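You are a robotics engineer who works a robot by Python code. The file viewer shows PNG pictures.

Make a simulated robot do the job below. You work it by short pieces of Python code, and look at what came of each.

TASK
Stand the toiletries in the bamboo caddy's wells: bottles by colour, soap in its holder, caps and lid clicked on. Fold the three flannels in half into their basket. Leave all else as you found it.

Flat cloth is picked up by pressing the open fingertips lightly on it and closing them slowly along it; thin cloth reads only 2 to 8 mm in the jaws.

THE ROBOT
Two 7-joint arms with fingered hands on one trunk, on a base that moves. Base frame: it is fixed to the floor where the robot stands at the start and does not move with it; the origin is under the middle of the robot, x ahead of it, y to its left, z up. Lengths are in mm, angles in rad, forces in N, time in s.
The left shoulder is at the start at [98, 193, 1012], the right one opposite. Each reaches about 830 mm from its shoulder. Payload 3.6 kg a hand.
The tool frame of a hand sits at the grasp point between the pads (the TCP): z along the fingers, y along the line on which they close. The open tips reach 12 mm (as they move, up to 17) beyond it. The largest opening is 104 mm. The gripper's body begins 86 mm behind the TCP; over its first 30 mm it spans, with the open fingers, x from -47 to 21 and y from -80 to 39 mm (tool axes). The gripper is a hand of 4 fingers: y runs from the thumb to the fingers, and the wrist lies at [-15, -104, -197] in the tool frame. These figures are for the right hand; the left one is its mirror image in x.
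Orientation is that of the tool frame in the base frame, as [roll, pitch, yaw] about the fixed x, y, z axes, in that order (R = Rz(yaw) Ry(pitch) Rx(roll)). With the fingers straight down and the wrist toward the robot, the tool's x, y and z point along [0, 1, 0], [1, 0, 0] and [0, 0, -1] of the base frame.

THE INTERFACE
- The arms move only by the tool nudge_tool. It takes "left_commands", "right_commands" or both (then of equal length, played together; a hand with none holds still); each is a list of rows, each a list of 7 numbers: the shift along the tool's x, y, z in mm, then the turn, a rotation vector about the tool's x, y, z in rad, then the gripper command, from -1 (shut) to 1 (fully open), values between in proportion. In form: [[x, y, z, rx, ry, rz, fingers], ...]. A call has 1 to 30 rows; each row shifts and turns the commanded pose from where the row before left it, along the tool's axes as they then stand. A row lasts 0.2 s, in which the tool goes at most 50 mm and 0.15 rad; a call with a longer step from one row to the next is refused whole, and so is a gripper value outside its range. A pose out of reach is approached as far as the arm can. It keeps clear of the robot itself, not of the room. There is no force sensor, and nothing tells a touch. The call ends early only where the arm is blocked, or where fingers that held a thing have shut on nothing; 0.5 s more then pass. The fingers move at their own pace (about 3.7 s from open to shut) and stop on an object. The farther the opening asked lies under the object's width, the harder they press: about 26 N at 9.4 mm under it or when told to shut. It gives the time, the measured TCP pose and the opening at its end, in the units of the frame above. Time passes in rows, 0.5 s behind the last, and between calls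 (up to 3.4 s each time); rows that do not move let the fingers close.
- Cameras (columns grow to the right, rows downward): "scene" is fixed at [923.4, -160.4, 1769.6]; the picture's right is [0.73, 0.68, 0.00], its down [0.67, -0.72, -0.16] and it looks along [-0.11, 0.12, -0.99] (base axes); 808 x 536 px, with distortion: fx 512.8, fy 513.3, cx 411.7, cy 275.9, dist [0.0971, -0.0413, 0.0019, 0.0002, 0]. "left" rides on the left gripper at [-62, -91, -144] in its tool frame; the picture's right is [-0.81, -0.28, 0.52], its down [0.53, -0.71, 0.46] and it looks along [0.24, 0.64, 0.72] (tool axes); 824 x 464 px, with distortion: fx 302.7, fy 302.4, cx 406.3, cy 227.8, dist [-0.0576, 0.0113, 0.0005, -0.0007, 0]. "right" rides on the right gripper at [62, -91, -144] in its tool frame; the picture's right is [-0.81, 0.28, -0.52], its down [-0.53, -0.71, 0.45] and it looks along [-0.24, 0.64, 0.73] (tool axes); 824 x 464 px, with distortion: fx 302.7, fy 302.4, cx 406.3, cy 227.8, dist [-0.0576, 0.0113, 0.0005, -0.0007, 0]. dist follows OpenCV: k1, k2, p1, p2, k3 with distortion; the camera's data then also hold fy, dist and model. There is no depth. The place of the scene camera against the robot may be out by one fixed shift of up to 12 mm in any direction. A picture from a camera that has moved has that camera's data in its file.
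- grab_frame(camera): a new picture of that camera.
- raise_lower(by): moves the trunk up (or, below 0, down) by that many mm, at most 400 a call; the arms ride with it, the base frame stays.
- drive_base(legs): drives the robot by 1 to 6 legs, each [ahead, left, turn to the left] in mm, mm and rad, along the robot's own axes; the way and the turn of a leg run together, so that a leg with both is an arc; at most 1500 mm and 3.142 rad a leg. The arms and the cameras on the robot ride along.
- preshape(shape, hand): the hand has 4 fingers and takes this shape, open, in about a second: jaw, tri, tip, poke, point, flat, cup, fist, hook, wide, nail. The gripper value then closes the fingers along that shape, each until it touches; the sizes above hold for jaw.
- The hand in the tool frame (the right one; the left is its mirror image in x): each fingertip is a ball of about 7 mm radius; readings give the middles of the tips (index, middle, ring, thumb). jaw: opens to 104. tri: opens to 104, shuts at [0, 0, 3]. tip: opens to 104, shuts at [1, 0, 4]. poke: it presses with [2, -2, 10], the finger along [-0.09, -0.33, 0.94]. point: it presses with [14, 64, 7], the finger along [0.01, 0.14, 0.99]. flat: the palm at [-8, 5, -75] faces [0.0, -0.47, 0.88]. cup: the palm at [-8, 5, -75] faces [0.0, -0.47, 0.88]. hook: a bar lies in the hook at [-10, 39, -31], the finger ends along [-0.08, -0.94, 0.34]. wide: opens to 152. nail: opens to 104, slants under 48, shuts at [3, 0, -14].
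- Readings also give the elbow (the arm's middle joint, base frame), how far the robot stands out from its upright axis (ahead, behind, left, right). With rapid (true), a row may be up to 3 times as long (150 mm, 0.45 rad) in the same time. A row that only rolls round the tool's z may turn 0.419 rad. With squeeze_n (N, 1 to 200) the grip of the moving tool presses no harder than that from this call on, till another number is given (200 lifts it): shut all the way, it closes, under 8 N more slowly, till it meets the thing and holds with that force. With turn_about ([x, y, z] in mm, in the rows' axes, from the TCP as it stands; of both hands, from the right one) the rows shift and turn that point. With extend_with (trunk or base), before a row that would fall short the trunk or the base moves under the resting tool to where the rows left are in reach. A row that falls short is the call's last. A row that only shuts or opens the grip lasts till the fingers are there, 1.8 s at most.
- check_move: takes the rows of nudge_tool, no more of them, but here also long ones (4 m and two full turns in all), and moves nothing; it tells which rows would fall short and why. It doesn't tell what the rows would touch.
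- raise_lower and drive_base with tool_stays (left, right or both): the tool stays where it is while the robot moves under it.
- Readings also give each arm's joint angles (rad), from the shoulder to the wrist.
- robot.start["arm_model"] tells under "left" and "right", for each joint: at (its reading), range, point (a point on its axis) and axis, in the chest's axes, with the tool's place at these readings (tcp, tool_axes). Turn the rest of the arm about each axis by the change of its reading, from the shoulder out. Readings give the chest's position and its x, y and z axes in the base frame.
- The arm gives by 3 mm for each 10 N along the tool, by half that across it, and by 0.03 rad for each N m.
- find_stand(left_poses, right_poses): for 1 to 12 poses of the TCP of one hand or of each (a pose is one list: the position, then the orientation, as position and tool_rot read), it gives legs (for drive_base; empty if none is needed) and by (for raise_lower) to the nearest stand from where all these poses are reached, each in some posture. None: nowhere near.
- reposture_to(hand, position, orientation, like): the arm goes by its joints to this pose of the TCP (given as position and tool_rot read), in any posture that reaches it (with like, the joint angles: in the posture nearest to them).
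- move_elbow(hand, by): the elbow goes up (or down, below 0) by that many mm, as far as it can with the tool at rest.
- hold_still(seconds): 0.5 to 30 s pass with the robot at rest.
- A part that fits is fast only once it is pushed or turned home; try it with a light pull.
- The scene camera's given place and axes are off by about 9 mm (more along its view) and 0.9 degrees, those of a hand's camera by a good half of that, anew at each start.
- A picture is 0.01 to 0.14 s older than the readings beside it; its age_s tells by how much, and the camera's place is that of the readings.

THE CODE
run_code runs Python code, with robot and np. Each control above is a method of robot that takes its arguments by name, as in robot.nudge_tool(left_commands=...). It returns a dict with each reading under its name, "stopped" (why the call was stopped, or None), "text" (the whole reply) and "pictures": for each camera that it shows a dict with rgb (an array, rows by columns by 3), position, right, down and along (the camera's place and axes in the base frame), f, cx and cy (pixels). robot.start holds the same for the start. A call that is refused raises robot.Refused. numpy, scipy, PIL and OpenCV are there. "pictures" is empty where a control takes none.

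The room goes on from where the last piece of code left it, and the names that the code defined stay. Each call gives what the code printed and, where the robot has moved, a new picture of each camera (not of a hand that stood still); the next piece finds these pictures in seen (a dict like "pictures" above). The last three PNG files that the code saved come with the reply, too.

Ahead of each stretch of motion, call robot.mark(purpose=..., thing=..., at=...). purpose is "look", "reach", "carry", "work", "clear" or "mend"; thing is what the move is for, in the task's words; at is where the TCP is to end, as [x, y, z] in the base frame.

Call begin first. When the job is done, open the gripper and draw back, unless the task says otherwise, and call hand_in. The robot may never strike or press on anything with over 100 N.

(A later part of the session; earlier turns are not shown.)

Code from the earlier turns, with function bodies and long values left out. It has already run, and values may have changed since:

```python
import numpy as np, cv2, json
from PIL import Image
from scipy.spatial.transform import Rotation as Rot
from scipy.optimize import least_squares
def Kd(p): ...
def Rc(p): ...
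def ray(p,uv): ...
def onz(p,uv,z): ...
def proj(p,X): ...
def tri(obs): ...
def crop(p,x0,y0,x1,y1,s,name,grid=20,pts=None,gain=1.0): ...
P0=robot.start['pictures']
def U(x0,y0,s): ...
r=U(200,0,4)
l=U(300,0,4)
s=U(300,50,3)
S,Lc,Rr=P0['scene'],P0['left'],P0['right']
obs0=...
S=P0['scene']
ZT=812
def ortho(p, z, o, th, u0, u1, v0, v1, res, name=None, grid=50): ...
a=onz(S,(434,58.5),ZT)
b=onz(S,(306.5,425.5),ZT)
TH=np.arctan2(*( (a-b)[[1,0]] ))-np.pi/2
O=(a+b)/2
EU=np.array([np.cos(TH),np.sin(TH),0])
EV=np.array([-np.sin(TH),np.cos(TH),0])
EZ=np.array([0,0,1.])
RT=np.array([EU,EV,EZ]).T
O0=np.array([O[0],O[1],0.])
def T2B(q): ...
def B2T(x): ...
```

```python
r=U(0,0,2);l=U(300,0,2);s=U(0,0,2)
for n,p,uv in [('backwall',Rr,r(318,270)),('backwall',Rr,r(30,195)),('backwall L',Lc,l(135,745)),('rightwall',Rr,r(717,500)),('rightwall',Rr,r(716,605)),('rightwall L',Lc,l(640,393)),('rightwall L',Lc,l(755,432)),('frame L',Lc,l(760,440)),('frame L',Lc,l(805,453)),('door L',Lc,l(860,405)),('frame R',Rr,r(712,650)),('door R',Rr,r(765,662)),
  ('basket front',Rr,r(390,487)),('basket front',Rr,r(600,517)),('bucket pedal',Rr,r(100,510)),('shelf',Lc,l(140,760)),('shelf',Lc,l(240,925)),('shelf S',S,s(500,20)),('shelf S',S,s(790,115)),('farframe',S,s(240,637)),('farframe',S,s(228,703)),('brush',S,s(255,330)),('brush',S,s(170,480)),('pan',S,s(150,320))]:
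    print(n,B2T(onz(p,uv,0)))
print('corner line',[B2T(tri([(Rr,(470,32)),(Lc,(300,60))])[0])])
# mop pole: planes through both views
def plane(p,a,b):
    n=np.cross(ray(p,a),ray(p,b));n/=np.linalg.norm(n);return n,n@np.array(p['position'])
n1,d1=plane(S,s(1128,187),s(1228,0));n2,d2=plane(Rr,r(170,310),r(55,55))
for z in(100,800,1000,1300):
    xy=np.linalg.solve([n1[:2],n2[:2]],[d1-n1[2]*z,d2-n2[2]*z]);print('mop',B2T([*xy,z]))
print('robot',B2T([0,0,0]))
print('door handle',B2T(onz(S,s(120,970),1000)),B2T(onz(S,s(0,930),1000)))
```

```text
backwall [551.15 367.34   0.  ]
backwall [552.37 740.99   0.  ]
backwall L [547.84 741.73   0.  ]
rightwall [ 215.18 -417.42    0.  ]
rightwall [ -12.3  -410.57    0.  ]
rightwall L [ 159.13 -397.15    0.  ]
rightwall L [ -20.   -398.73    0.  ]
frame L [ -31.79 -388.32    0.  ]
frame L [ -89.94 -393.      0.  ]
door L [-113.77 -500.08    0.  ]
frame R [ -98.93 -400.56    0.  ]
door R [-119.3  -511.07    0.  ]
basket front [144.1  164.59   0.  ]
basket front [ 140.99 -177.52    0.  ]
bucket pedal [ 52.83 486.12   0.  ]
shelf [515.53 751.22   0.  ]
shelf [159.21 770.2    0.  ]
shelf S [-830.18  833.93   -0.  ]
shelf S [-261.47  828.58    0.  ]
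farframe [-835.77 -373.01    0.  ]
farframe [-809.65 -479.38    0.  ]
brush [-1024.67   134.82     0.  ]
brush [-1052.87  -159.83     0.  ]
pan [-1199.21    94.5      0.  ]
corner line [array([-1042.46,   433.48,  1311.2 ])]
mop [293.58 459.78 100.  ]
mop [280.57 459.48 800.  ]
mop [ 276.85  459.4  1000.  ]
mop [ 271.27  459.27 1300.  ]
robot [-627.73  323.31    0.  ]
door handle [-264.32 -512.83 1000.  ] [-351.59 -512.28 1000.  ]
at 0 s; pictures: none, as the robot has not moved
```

```python
crop(P0['scene'],0,0,320,240,5,'a.png',grid=20,gain=1.6)
def ony(p,uv,y):
    v=ray(p,uv);o=np.array(p['position']);return o+v*(y-o[1])/v[1]
for uv in[(100,17),(125,10),(80,12)]: print(uv,ony(S,uv,0),ony(S,uv,-80))
for uv in[(215,140),(145,70),(105,40)]: print('rleg',uv,ony(S,uv,-95))
for uv in[(270,85),(215,25),(185,0)]: print('lleg',uv,ony(S,uv,95))
AM=robot.start['arm_model']
def fk(hand,q,full=False):
    m=AM[hand];R=np.eye(3);t=np.zeros(3);pts=[];axs=[]
    for i in range(7):
        a=np.array(m['axis'][i]);a/=np.linalg.norm(a);p=np.array(m['point'][i])
        pts.append(R@p+t);axs.append(R@a)
        Ri=Rot.from_rotvec(a*(q[i]-m['at'][i])).as_matrix()
        t=R@(p-Ri@p)+t;R=R@Ri
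    P=R@np.array(m['tcp'])+t;Rt=R@np.array(m['tool_axes']).T
    return (P,Rt,np.array(pts),np.array(axs)) if full else (P,Rt)
for h in('left','right'):
    m=AM[h]
    P,Rt,pts,axs=fk(h,m['at'],True)
    print(h,'wrist in tool',(pts[5]-P)@Rt,'axis7',axs[6]@Rt)
    for q4 in(0.035,0.2,0.4,0.6,1.0,1.5,2.0,2.35,2.51):
        q=list(m['at']);q[3]=q4;pts=fk(h,q,True)[2];print(q4,round(np.linalg.norm(pts[5]-pts[1])),end='; ')
    print()
```

```text
(100, 17) [-973.1     0.   -220.49] [-27.22 -80.   772.08]
(125, 10) [-254.81    0.    500.79] [ 332.82  -80.   1133.62]
(80, 12) [-1709.74     0.    -890.85] [-396.45  -80.    436.06]
rleg (215, 140) [206.28 -95.   564.19]
rleg (145, 70) [ 86.62 -95.   728.29]
rleg (105, 40) [-204.75  -95.    527.7 ]
lleg (270, 85) [211.08  95.   580.5 ]
lleg (215, 25) [ 66.69  95.   662.42]
lleg (185, 0) [-40.69  95.   645.68]
left wrist in tool [  15.   -104.46 -197.28] axis7 [ 0.  -0.6 -0.8]
0.035 601; 0.2 603; 0.4 600; 0.6 590; 1.0 555; 1.5 479; 2.0 374; 2.35 286; 2.51 243; 
right wrist in tool [ -15.   -104.42 -197.22] axis7 [-0.   0.6  0.8]
0.035 601; 0.2 603; 0.4 600; 0.6 591; 1.0 555; 1.5 479; 2.0 374; 2.35 286; 2.51 243;
at 0 s; pictures: a.png
```

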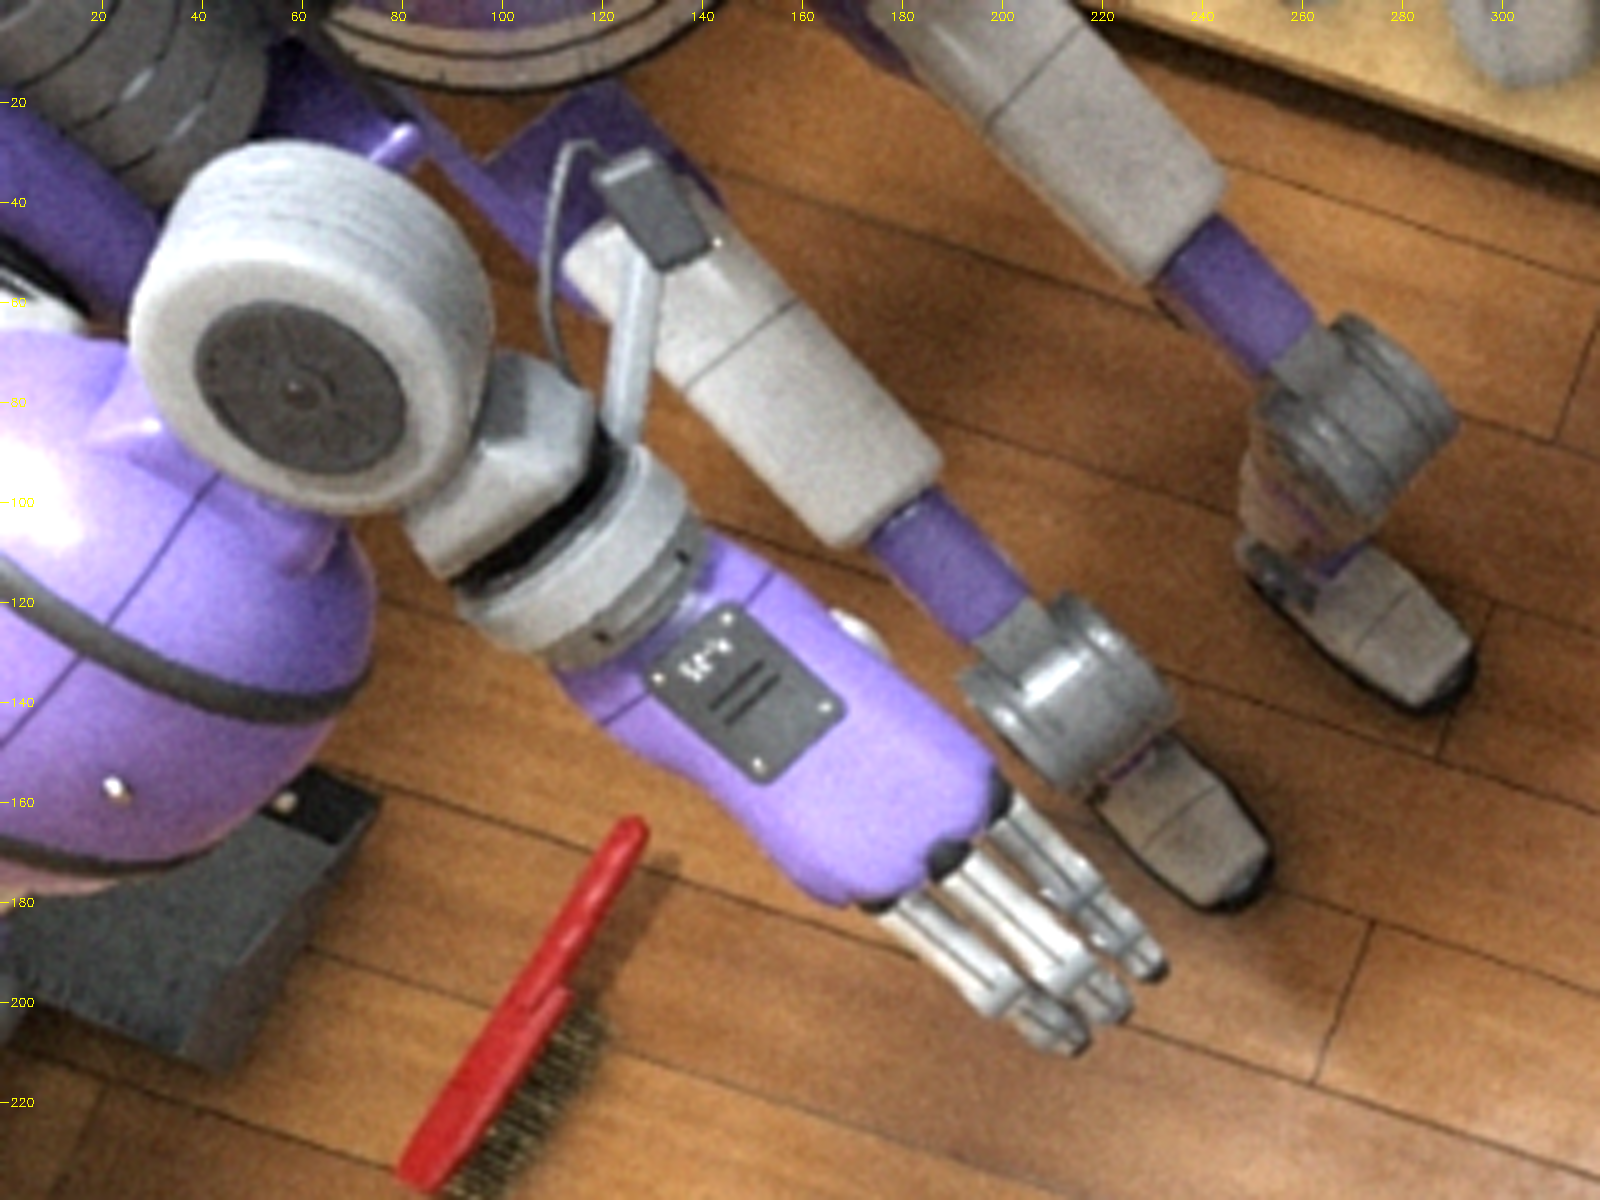

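```python
crop(P0['left'],140,330,440,464,5,'a.png',gain=1.4)
crop(P0['scene'],420,0,740,130,5,'b.png',gain=1.4)
l=U(300,0,2);s=U(0,0,2)
print([B2T(tri([(S,s(1198,152)),(Lc,l(68,822))])[0]),tri([(S,s(1198,152)),(Lc,l(68,822))])[1]])
print([B2T(tri([(S,s(1122,120)),(Lc,l(100,888))])[0]),tri([(S,s(1122,120)),(Lc,l(100,888))])[1]])
```

```text
[array([434.55, 841.41, 197.67]), [array([-1.1,  2.6]), array([-2. ,  1.4])]]
[array([300.95, 841.19, 214.26]), [array([-1.7,  4.4]), array([-3.7,  2.7])]]
at 0 s; pictures: a.png, b.png
```

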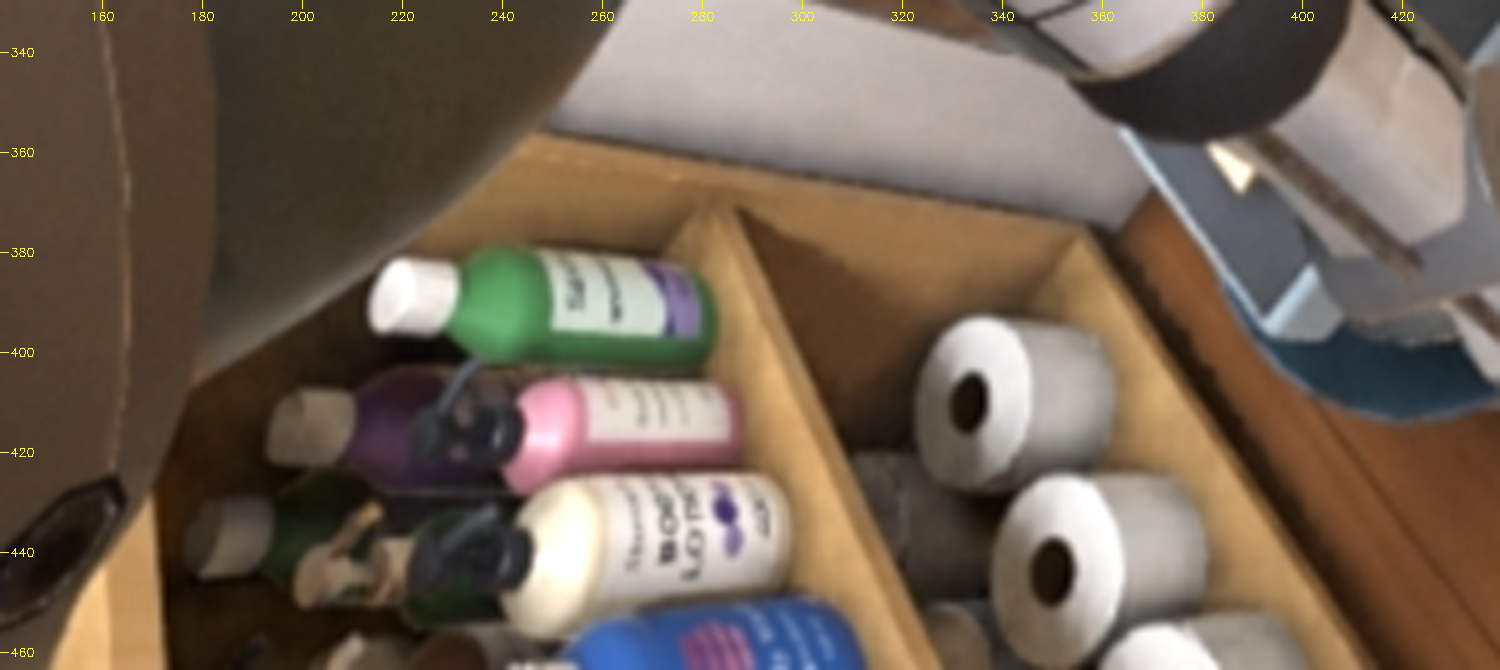

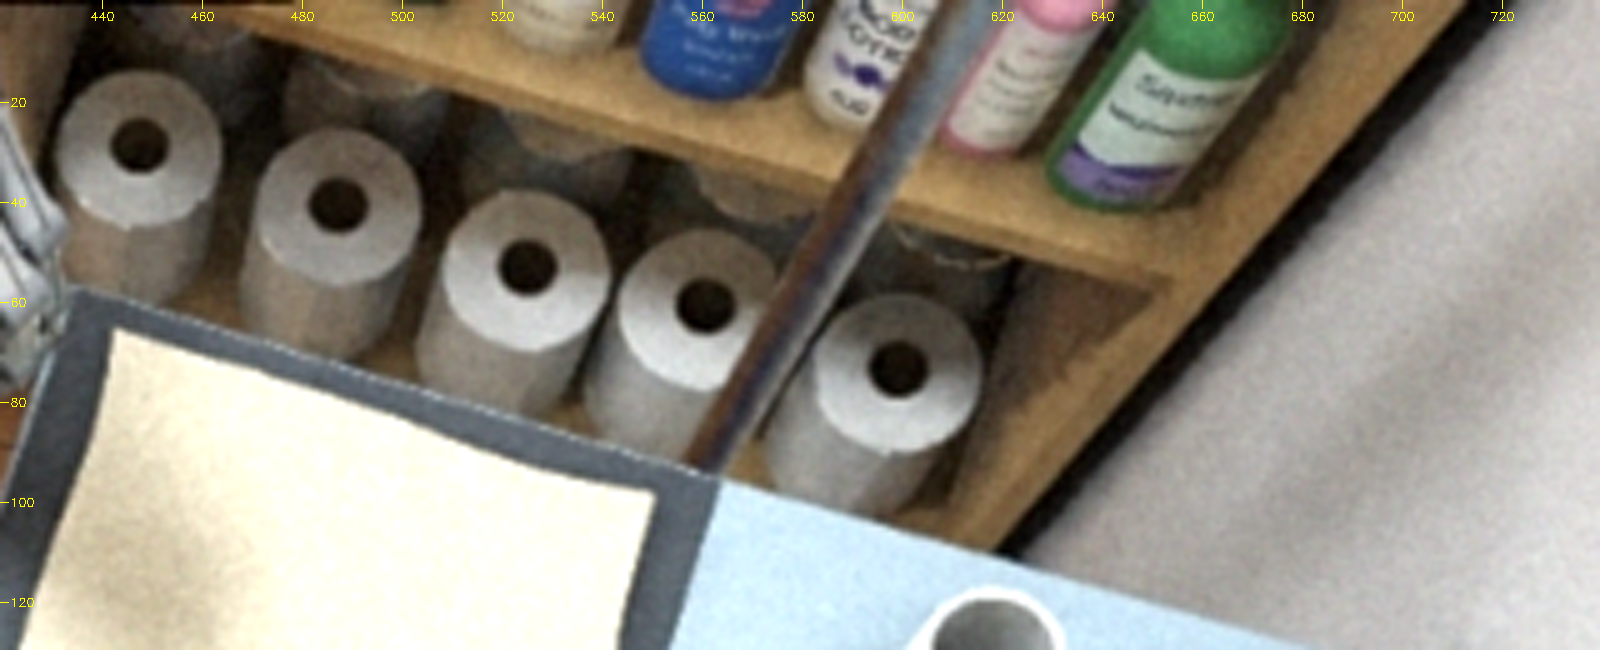

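```python
ST=dict(robot.start)
def upd(res):
    for k,v in res.items():
        if k not in('pictures',): ST[k]=v
    return res
def chest(st=None):
    st=st or ST
    return np.array(st['chest position'],float),np.array(st['chest axes'],float).T
def pose(hand,st=None):
    st=st or ST
    return np.array(st[hand+'_position'],float),Rot.from_euler('xyz',st[hand+'_tool_rot']).as_matrix()
RD=np.array([[0,1,0],[1,0,0],[0,0,-1.]])  # columns: tool x,y,z with fingers down, wrist to the robot
def Rz(a): return Rot.from_rotvec([0,0,a]).as_matrix()
def ori(yaw=0,pitch=0,lean=0,frame=None):
    """degrees. yaw about vertical in table axes; pitch: fingers point forward (wrist back); lean: wrist to tool +x"""
    R=Rz(np.radians(yaw))@RD@Rot.from_rotvec([0,-np.radians(lean),0]).as_matrix()@Rot.from_rotvec([-np.radians(pitch),0,0]).as_matrix()
    return (RT if frame is None else frame)@R
print(ori(0,10,0,np.eye(3))[:,2],ori(0,0,10,np.eye(3))[:,2])
def ik(hand,P,R,q0,ch=None,elbow=None,w=0.0):
    c,Rch=ch or chest()
    Pc=(P-c)@Rch;Rcc=Rch.T@R
    rg=np.array(AM[hand]['range'])
    def f(q):
        p,r,pts,_=fk(hand,q,True)
        e=[(p-Pc),300*Rot.from_matrix(r@Rcc.T).as_rotvec(),0.5*(q-q0)]
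        if elbow is not None: e.append(w*(c+Rch@pts[3]-elbow))
        return np.concatenate(e)
    s=least_squares(f,np.clip(q0,rg[:,0]+1e-3,rg[:,1]-1e-3),bounds=(rg[:,0],rg[:,1]))
    p,r,pts,_=fk(hand,s.x,True)
    return s.x,np.linalg.norm(s.fun[:6]),c+Rch@pts[3],c+Rch@pts[5]
I3=np.eye(3)
q0=np.array(ST['left_joint angles'])
for P,y,pi in[((340,130,1000),-50,0),((350,170,980),-70,0),((380,200,1000),-40,30),((400,250,1000),-30,45),((120,340,520),0,0),((200,360,560),0,0)]:
    for el in[(200,600,1000),(200,300,700),(-100,300,800)]:
        q,e,E,W=ik('left',np.array(P,float),ori(y,pi,0,I3),q0,elbow=np.array(el),w=0.01)
        print(P,y,pi,q,round(e,1),E.round(),W.round())
```

```text
[ 0.17  0.   -0.98] [ 0.   -0.17 -0.98]
(340, 130, 1000) -50 0 [ 2.48  1.18 -0.98  2.43  1.97 -1.43  0.53] 0.0 [ 232.  471. 1064.] [ 284.  220. 1197.]
(340, 130, 1000) -50 0 [ 1.92  0.69 -0.25  2.43  1.83 -2.01  0.73] 0.0 [340. 386. 967.] [ 284.  220. 1197.]
(340, 130, 1000) -50 0 [ 2.58  1.2  -1.1   2.43  1.99 -1.39  0.51] 0.0 [ 223.  474. 1073.] [ 284.  220. 1197.]
(350, 170, 980) -70 0 [ 2.18  1.3  -0.83  2.32  2.12 -1.42 -0.07] 0.0 [ 204.  487. 1027.] [ 328.  273. 1177.]
(350, 170, 980) -70 0 [ 1.68  0.74 -0.06  2.32  1.93 -2.01  0.22] 0.0 [312. 401. 918.] [ 328.  273. 1177.]
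(350, 170, 980) -70 0 [ 1.99  1.23 -0.6   2.32  2.09 -1.51 -0.02] 0.0 [ 220.  481. 1008.] [ 328.  273. 1177.]
(380, 200, 1000) -40 30 [ 2.97  1.82 -1.68  2.51  1.89 -0.91  0.12] 10.4 [ 64. 502. 977.] [ 254.  340. 1124.]
(380, 200, 1000) -40 30 [ 2.97  1.82 -1.68  2.51  1.89 -0.91  0.12] 10.4 [ 64. 502. 977.] [ 254.  340. 1124.]
(380, 200, 1000) -40 30 [ 2.97  1.82 -1.68  2.51  1.89 -0.91  0.12] 10.4 [ 64. 502. 977.] [ 254.  340. 1124.]
(400, 250, 1000) -30 45 [ 2.97  2.1  -1.79  2.51  1.8  -0.69 -0.06] 15.3 [  6. 477. 918.] [ 234.  385. 1070.]
(400, 250, 1000) -30 45 [ 2.97  2.1  -1.79  2.51  1.8  -0.69 -0.06] 15.3 [  6. 477. 918.] [ 234.  385. 1070.]
(400, 250, 1000) -30 45 [ 2.97  2.1  -1.79  2.51  1.8  -0.69 -0.06] 15.3 [  6. 477. 918.] [ 234.  385. 1070.]
(120, 340, 520) 0 0 [ 1.3   1.42 -2.57  2.11 -1.11 -1.17  2.46] 0.0 [117. 499. 947.] [ 16. 355. 717.]
(120, 340, 520) 0 0 [ 1.3   1.42 -2.57  2.11 -1.11 -1.18  2.46] 0.1 [117. 499. 947.] [ 16. 355. 717.]
(120, 340, 520) 0 0 [ 0.45  1.48 -1.65  2.11 -1.15 -1.06  2.4 ] 0.0 [ 85. 501. 957.] [ 16. 355. 717.]
(200, 360, 560) 0 0 [ 0.68  1.67 -1.6   2.24 -0.96 -0.84  2.33] 0.0 [  97.  506. 1015.] [ 96. 375. 757.]
(200, 360, 560) 0 0 [ 0.67  1.67 -1.6   2.24 -0.96 -0.84  2.33] 0.0 [  98.  506. 1015.] [ 96. 375. 757.]
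(200, 360, 560) 0 0 [ 1.75  1.78 -2.57  2.24 -0.91 -0.68  2.16] 0.0 [  43.  501. 1013.] [ 96. 375. 757.]
at 0 s; pictures: none, as the robot has not moved
```

```python
from scipy.spatial.transform import Slerp
GR={'left':104.,'right':104.}
def g2c(w,full=104.): return float(np.clip(2*w/full-1,-1,1))
def dense(p0,R0,wps,g0):
    """wps: dicts p,R,v (mm per row),b (blend radius),g (opening at that point)"""
    P=[np.array(p0,float)];Rs=[R0];V=[None];B=[0];G=[g0]
    for w in wps:
        P.append(np.array(w.get('p',P[-1]),float));Rs.append(w.get('R',Rs[-1]));V.append(w.get('v',45));B.append(w.get('b',25));G.append(w.get('g',G[-1]))
    n=len(P)-1;B[-1]=0
    sl=Slerp(np.arange(n+1),Rot.from_matrix(np.array(Rs)))
    P=np.array(P);Ls=np.linalg.norm(np.diff(P,axis=0),axis=1)
    ts=np.linspace(0,n,n*400+1)
    pos=np.array([np.interp(ts,np.arange(n+1),P[:,k]) for k in range(3)]).T
    for i in range(1,n):
        b=min(B[i],Ls[i-1]*.5,Ls[i]*.5)
        if b<=0.5: continue
        t0=i-b/Ls[i-1];t1=i+b/Ls[i]
        A=P[i]+(P[i-1]-P[i])*b/Ls[i-1];C=P[i]+(P[i+1]-P[i])*b/Ls[i]
        m=(ts>=t0)&(ts<=t1);tt=ts[m]
        s_=np.where(tt<i,.5*(tt-t0)/(i-t0),.5+.5*(tt-i)/(t1-i))[:,None]
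        pos[m]=(1-s_)**2*A+2*s_*(1-s_)*P[i]+s_**2*C
    rots=sl(ts);g=np.interp(ts,np.arange(n+1),G)
    v=np.array(V[1:],float)[np.minimum(ts.astype(int),n-1)]
    return pos,rots,g,v
def timed(pos,rots,v,wmax=0.135,acc=16.):
    dp=np.linalg.norm(np.diff(pos,axis=0),axis=1);da=(rots[:-1].inv()*rots[1:]).magnitude()
    ds=np.maximum(np.maximum(dp,da*45/wmax),1e-6)
    vl=np.minimum(v[:-1]*ds/np.maximum(dp,1e-9),45.)
    vv=np.r_[vl,vl[-1]];vv[0]=vv[-1]=min(4.,vl[0],vl[-1])
    for i in range(1,len(vv)): vv[i]=min(vv[i],np.sqrt(vv[i-1]**2+2*acc*ds[i-1]))
    for i in range(len(vv)-2,-1,-1): vv[i]=min(vv[i],np.sqrt(vv[i+1]**2+2*acc*ds[i]))
    return np.r_[0,np.cumsum(ds/(.5*(vv[1:]+vv[:-1])))]
def sample(pos,rots,g,t,N):
    idx=np.interp(np.linspace(0,t[-1],N+1),t,np.arange(len(t)))
    P=np.array([np.interp(idx,np.arange(len(t)),pos[:,k]) for k in range(3)]).T
    return P,Slerp(np.arange(len(t)),rots)(idx).as_matrix(),np.interp(idx,np.arange(len(t)),g)
def torows(P,R,G):
    return [[*map(float,(P[i+1]-P[i])@R[i]),*map(float,Rot.from_matrix(R[i].T@R[i+1]).as_rotvec()),g2c(G[i+1])] for i in range(len(P)-1)]
CMD={}
def start_pose(hand): return CMD.get(hand) or pose(hand)
def plan(hand,wps,g=None,N=None,nmin=1):
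    p0,R0=start_pose(hand)
    pos,rots,gg,v=dense(p0,R0,wps,GR[hand] if g is None else g)
    t=timed(pos,rots,v)
    N=N or max(nmin,int(np.ceil(t[-1])))
    return sample(pos,rots,gg,t,N)
LOG=[]
def report(res,hands=('right',)):
    print('t',res.get('time'),'stopped:',res['stopped'])
    for h in hands:
        p,R=pose(h)
        print(h,'T',B2T(p).round(1),'w',ST[h+'_grip_width'],'elbowT',B2T(ST[h+'_elbow']).round(),'q',ST[h+'_joint angles'])
        print('   tips',ST[h+'_fingertips'])
    extra=[x for x in res['text'].split('\n') if ':' not in x or x.split(':')[0] not in robot.start]
    if extra: print('   TEXT',extra)
def keep(res):
    if res.get('pictures'):
        LOG.append(dict(st={k:v for k,v in ST.items() if k not in('pictures','text','arm_model')},pics=res['pictures']))
def run(plans,tail=0,quiet=False,**kw):
    rows={h:torows(*pl) for h,pl in plans.items()}
    for h in rows: rows[h]+= [[0,0,0,0,0,0,rows[h][-1][6]]]*tail
    n=len(next(iter(rows.values())))
    k=int(np.ceil(n/30));sz=int(np.ceil(n/k))
    for a in range(0,n,sz):
        res=upd(robot.nudge_tool(**{h+'_commands':r[a:a+sz] for h,r in rows.items()},**kw))
        keep(res)
        if res['stopped']: break
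    for h,pl in plans.items():
        GR[h]=float(pl[2][-1])
        p,R=pose(h)
        if not quiet: print(h,'rows',n,'err',((p-pl[0][-1])@RT).round(2),np.degrees(Rot.from_matrix(R@pl[1][-1].T).as_rotvec()@RT).round(2))
    if not quiet or res['stopped']: report(res,list(plans))
    return res
def mark(purpose,thing,at): robot.mark(purpose=purpose,thing=thing,at=[float(round(x,1)) for x in at])
LOG.append(dict(st=dict(ST),pics=P0))
tgt=np.array([352,155,985.])
pl=plan('left',[dict(p=tgt,R=ori(-58,0,0,I3))])
print(robot.check_move(left_commands=torows(*pl))['text'])
mark('clear','left hand clear of the mop pole before stepping up to the table',tgt)
res=run({'left':pl})
print(res['text']); print(res['pictures'].keys())
```

```text
every row is in reach
left fingertips at the last pose, as now bent (base frame): [[378.0, 103.0, 982.0], [393.0, 111.0, 981.0], [407.0, 119.0, 985.0], [321.0, 205.0, 983.0]]
left rows 10 err [0.08 0.18 0.2 ] [-0.02 -0.   -0.2 ]
t 2.5 stopped: None
left T [-243.1  316.8  985.2] w 103.7 elbowT [-226.  668. 1030.] q [2.204, 1.239, -0.792, 2.381, 2.002, -1.447, 0.248]
   tips [[-5.2, 58.4, 2.7], [11.3, 59.1, 4.2], [27.9, 60.6, 0.0], [0.2, -59.2, 1.6]]
   TEXT ["left joints allow a turn about the tool's z of: [2.618, -0.524]"]
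time: 2.5
left_position: [352.0, 155.2, 985.2]
left_tool_rot: [-3.142, 0.0, 0.555]
left_grip_width: 103.7
left_shape: jaw
left_fingertips: [[-5.2, 58.4, 2.7], [11.3, 59.1, 4.2], [27.9, 60.6, 0.0], [0.2, -59.2, 1.6]]
left_joint angles: [2.204, 1.239, -0.792, 2.381, 2.002, -1.447, 0.248]
left_elbow: [220.0, 481.0, 1030.0]
right_position: [459.8, -183.0, 939.6]
right_tool_rot: [3.142, 0.0, 1.567]
right_grip_width: 103.7
right_shape: jaw
right_fingertips: [[5.7, 58.0, 2.8], [-11.3, 58.6, 4.0], [-28.3, 59.2, -0.4], [0.3, -58.5, 1.7]]
right_joint angles: [2.231, 1.061, -1.065, 2.353, -1.831, 1.731, -1.946]
right_elbow: [273.0, -453.0, 1027.0]
left joints allow a turn about the tool's z of: [2.618, -0.524]
trunk travel left (down, up): [-240.0, 297.0]
robot x, y, heading: [-1.3, 0.9, 0.002]
stands out: [540.0, 290.0, 550.0, 520.0]
chest position: [82.8, -0.0, 1023.6]
chest axes: [[0.7951, 0.0, -0.6065], [0.0, 1.0, 0.0], [0.6065, 0.0, 0.7951]]
dict_keys([])
at 2 s; pictures: scene, left
```

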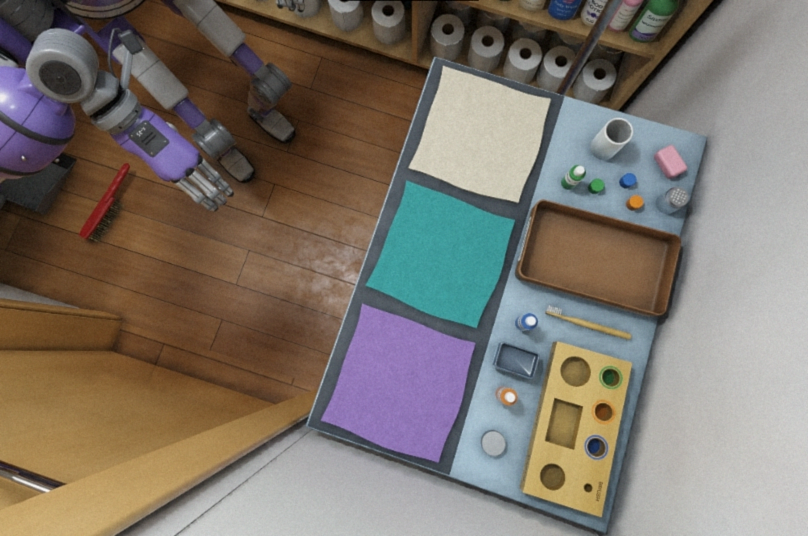

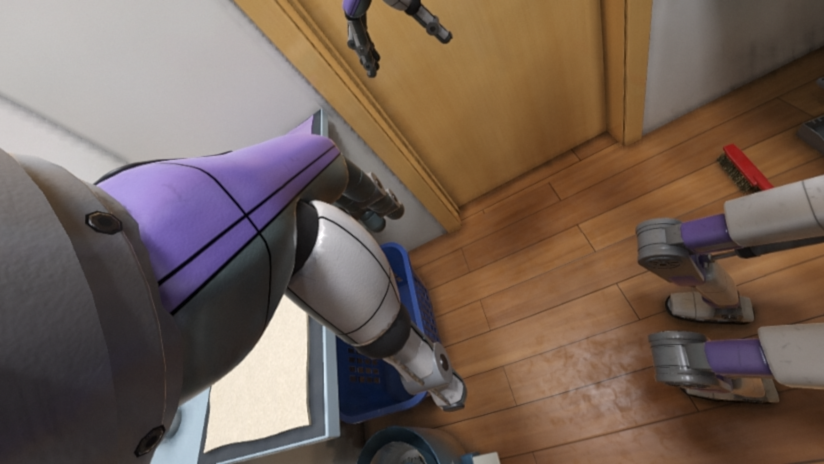

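```python
def snap(cams=('right',),tag=None):
    out={}
    for c in cams:
        r_=robot.grab_frame(camera=c)
        out[c]=r_['pictures'][c]
    LOG.append(dict(tag=tag,st={k:v for k,v in ST.items() if k not in('pictures','text','arm_model')},pics=out))
    return out
LOG[0]['tag']='start'
P1=snap(('scene','left'),'tuck')
def leg_to(u,v,head):
    x,y,h=ST['robot x, y, heading']
    t=T2B([u,v,0])[:2]-np.array([x,y]);th=TH+np.radians(head)-h
    d=Rz(-h-th/2)[:2,:2]@t/(np.sinc(th/2/np.pi))
    return [float(d[0]),float(d[1]),float(th)]
def base():
    x,y,h=ST['robot x, y, heading'];return B2T([x,y,0])[:2].round(1),round(np.degrees(h-TH),2)
lg=leg_to(-420,182,0);print(lg)
mark('reach','toiletries on the table',T2B([40,0,940]))
res=upd(robot.drive_base(legs=[lg]))
report(res,('left','right'));print(base(),ST['robot x, y, heading'],ST['chest position'],ST['stands out'])
P2=snap(('scene','left','right'),'drive1')
```

```text
[235.99445732792873, -95.6032916427529, 0.43020954948311707]
t 4.6 stopped: None
left T [-69.6 341.4 985. ] w 103.7 elbowT [-205.  666. 1030.] q [2.204, 1.241, -0.792, 2.382, 2.0, -1.445, 0.248]
   tips [[-5.2, 58.4, 2.7], [11.3, 59.1, 4.2], [27.9, 60.6, 0.0], [0.2, -59.2, 1.6]]
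right T [ 40.5   4.1 939.4] w 103.7 elbowT [-145. -267. 1027.] q [2.231, 1.061, -1.066, 2.353, -1.831, 1.73, -1.946]
   tips [[5.7, 58.0, 2.8], [-11.3, 58.6, 4.0], [-28.3, 59.2, -0.4], [0.3, -58.5, 1.7]]
(array([-425.8,  183.3]), np.float64(0.45)) [242.0, -42.5, 0.44] [321.5, -5.1, 1023.6] [540.0, 290.0, 550.0, 520.0]
at 5 s; pictures: scene, right, left
```

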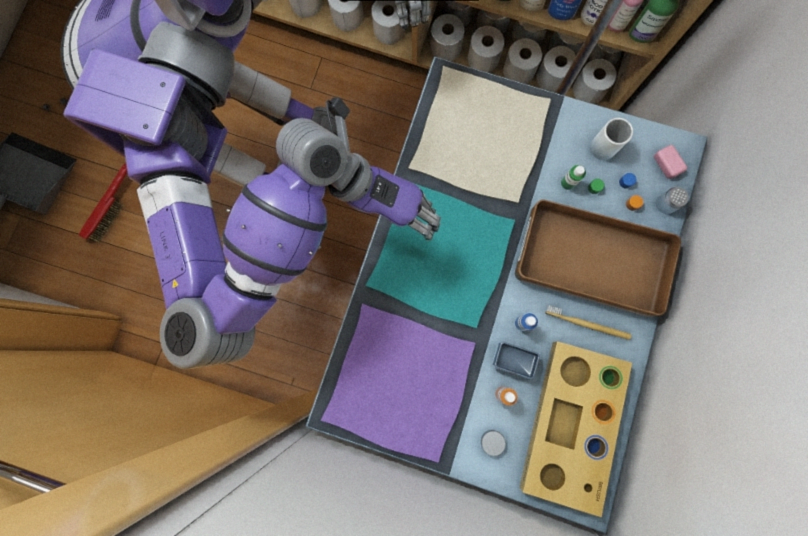

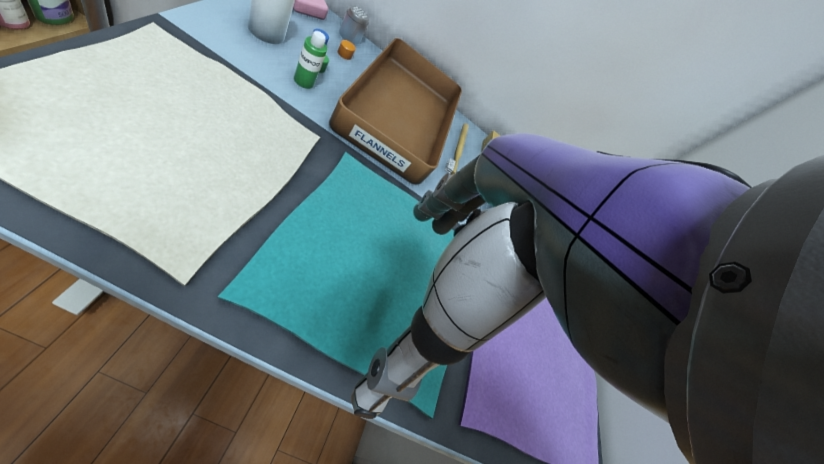

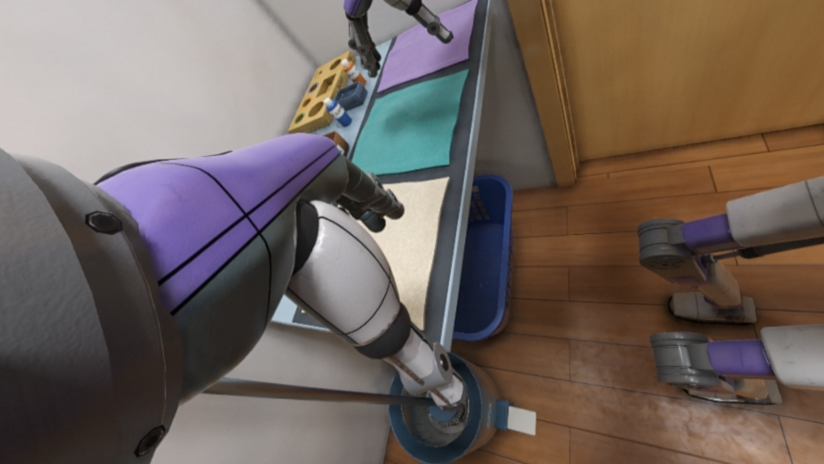

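```python
crop(P2['scene'],40,0,460,380,3,'a.png',gain=1.4)
crop(P2['left'],330,0,480,100,8,'b.png',gain=1.5,grid=10)
def onv(p,uv,vv):
    v=ray(p,uv)@RT;o=B2T(p['position']);return o+v*(vv-o[1])/v[1]
print('knee R',onv(P2['left'],(638,245),183-95),'knee L',onv(P2['left'],(650,350),183+95))
print('thigh R',onv(P2['left'],(820,180),183-140))
print('toes',B2T(onz(P2['left'],(667,305),10)),'pedal',B2T(onz(P2['left'],(536,424),30)),'basket rim',B2T(onz(P2['left'],(512,250),250)))
p,R=pose('right')
# right hand side view: intersect rays with the plane tool x=+6 (index) or 0 (thumb)
def ontool(pic,uv,p,R,x):
    o=(np.array(pic['position'])-p)@R;v=ray(pic,uv)@R;return o+v*(x-o[0])/v[0]
print([proj(P2['left'],p+R@np.array(t)) for t in ST['right_fingertips']])
```

```text
knee R [-230.88   88.    465.06] knee L [-233.57  278.    430.79]
thigh R [-445.58   43.    568.02]
toes [-324.8    80.65   10.  ] pedal [ 27.86 466.16  30.  ] basket rim [ 74.11  -5.65 250.  ]
[array([372.25,  75.21]), array([375.18,  68.63]), array([375.86,  59.29]), array([442.8 ,  40.68])]
at 5 s; pictures: a.png, b.png
```

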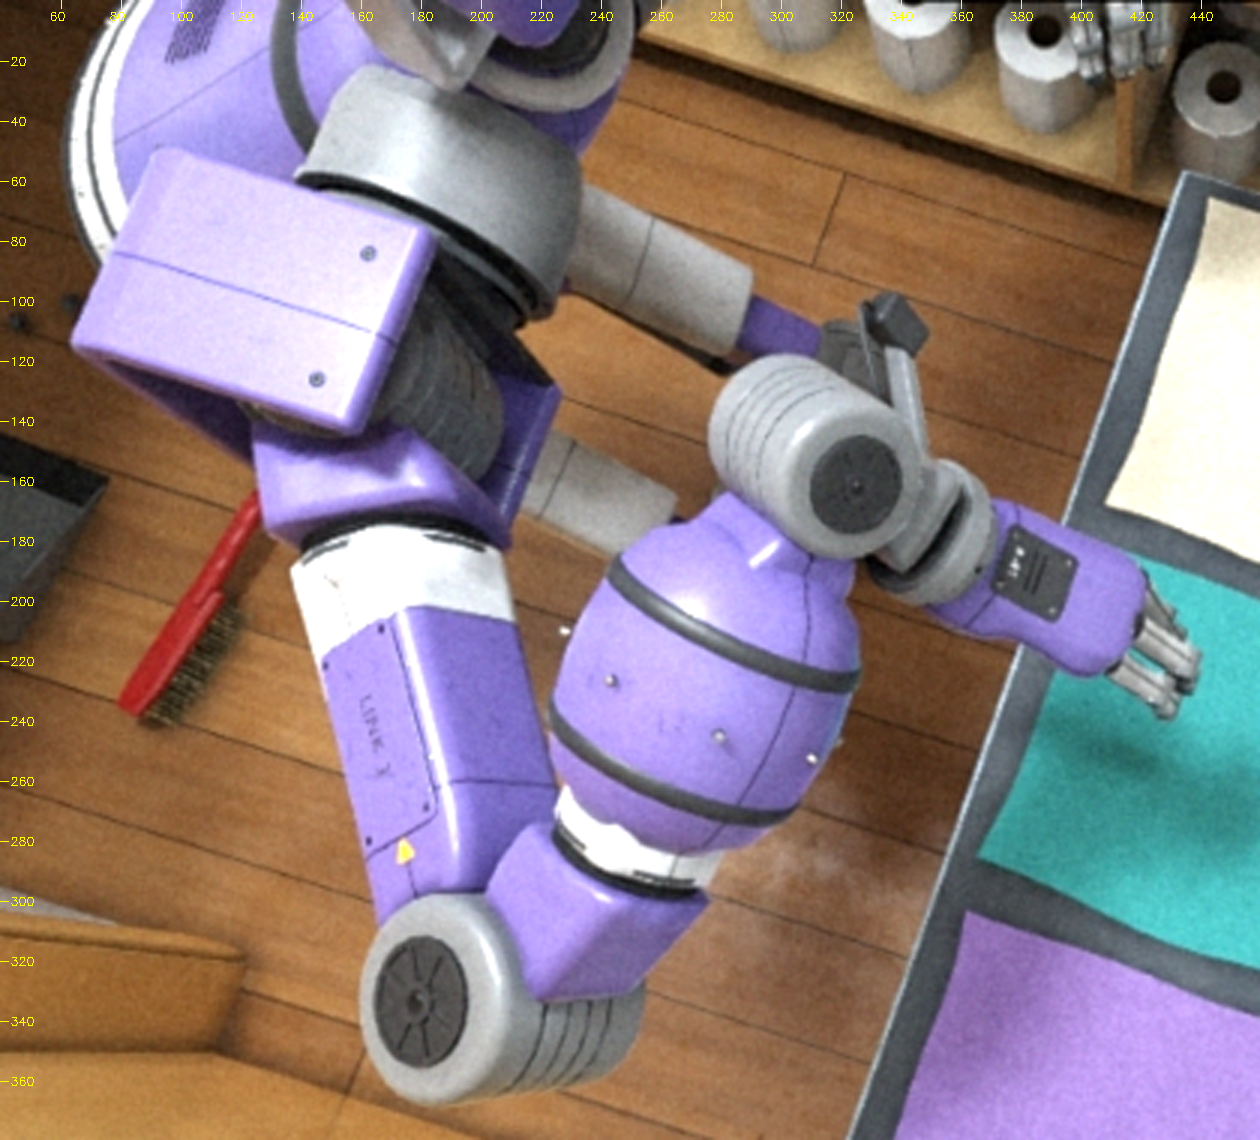

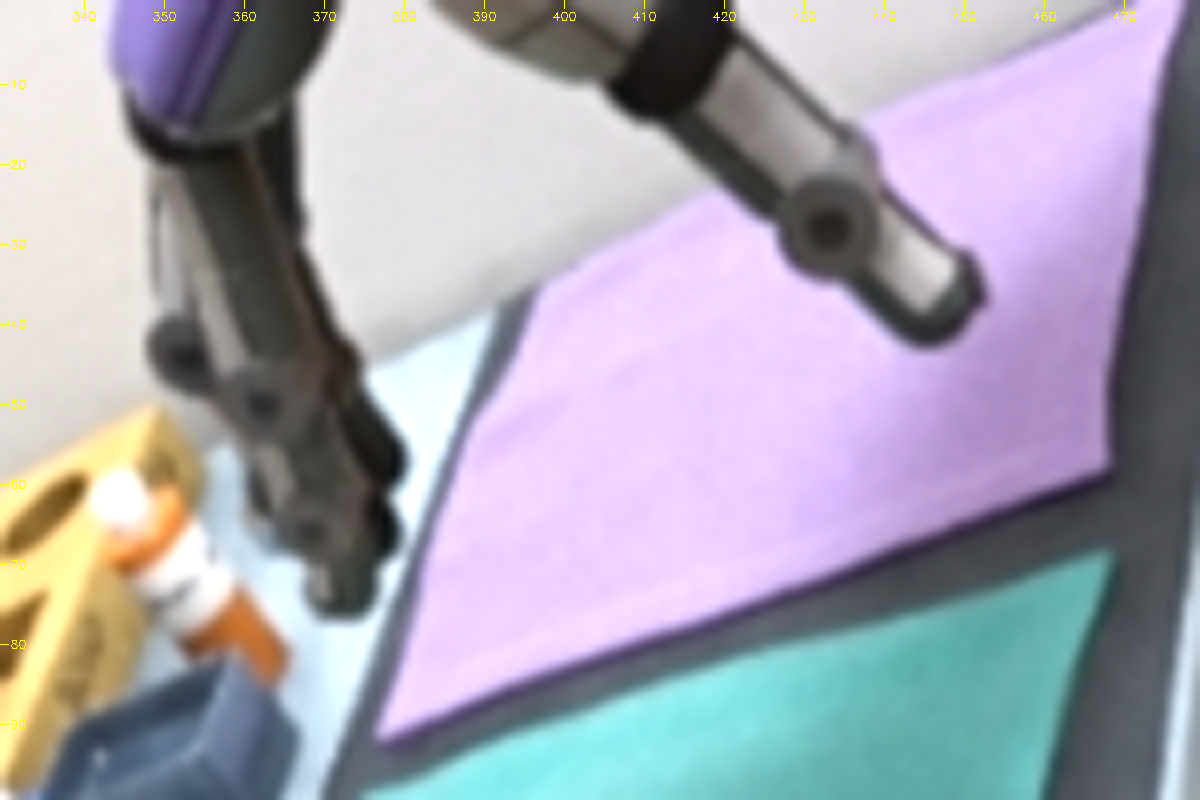

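```python
lg=[226.,-3.,0.];print(lg)
mark('reach','toiletries on the table',T2B([265,3,940]))
t0=ST['time']
res=upd(robot.drive_base(legs=[lg]))
report(res,('left','right'));print(base(),ST['robot x, y, heading'],ST['chest position'],ST['stands out'],ST['time']-t0)
mark('reach','blue bottle',T2B([315,-80,865]))
res=upd(robot.preshape(shape='tri',hand='right'));report(res)
P3=snap(('scene','left','right'),'drive2')
```

```text
[226.0, -3.0, 0.0]
t 6.7 stopped: None
left T [156.3 340.6 985. ] w 103.7 elbowT [  21.  665. 1030.] q [2.204, 1.241, -0.792, 2.382, 2.0, -1.445, 0.248]
   tips [[-5.2, 58.4, 2.7], [11.3, 59.1, 4.2], [27.9, 60.6, 0.0], [0.2, -59.2, 1.6]]
right T [266.6   3.3 939.6] w 103.7 elbowT [  82. -268. 1027.] q [2.231, 1.061, -1.066, 2.353, -1.831, 1.73, -1.946]
   tips [[5.7, 58.0, 2.8], [-11.3, 58.6, 4.0], [-28.3, 59.2, -0.4], [0.3, -58.5, 1.7]]
(array([-195.2,  184.1]), np.float64(0.5)) [451.1, 54.8, 0.441] [527.1, 88.8, 1023.6] [540.0, 290.0, 550.0, 520.0] 2.1000000000000005
t 7.5 stopped: None
right T [267.    3.2 939.7] w 102.2 elbowT [  82. -268. 1027.] q [2.231, 1.061, -1.066, 2.353, -1.831, 1.731, -1.946]
   tips [[8.3, 58.4, 2.8], [-9.1, 59.6, 4.4], [-26.2, -6.3, -52.3], [0.4, -60.0, 2.4]]
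at 8 s; pictures: scene, right, left
```

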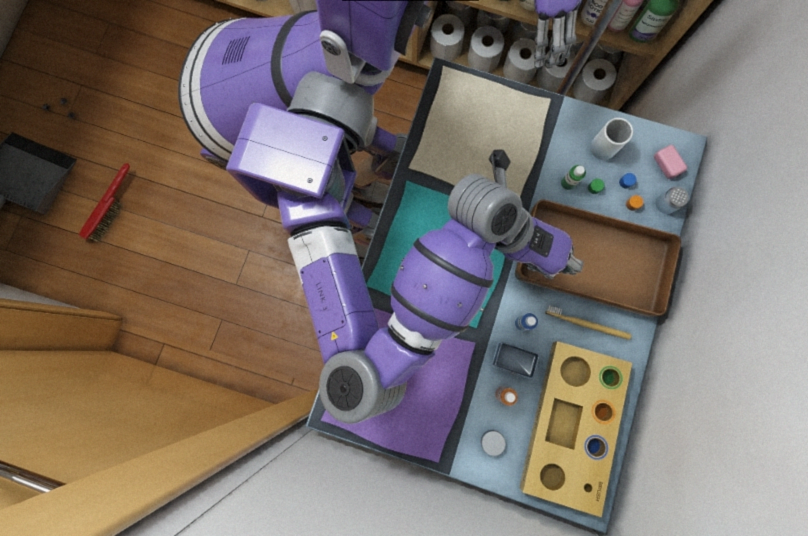

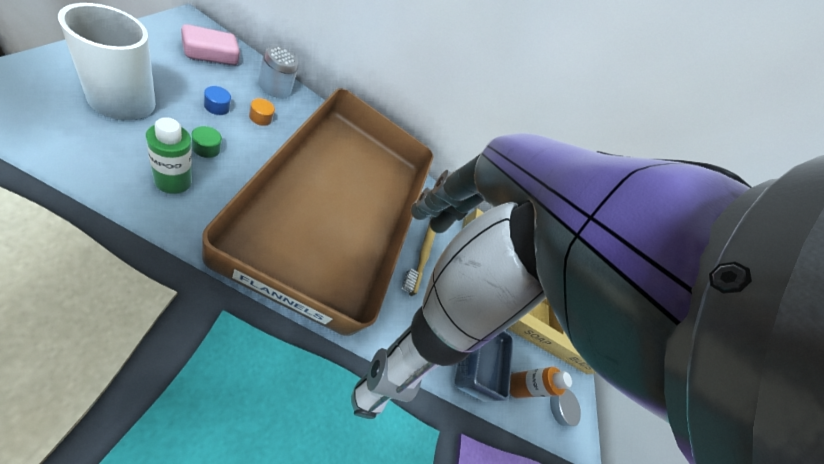

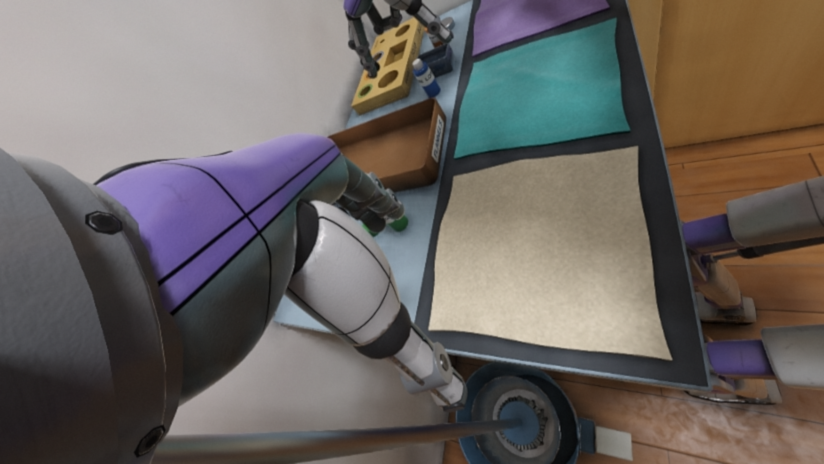

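```python
crop(P3['right'],40,0,340,200,5,'a.png')
crop(P3['right'],160,180,620,464,3,'b.png')
crop(P2['right'],130,0,510,310,4,'c.png')
```

```text
at 8 s; pictures: a.png, b.png, c.png
```

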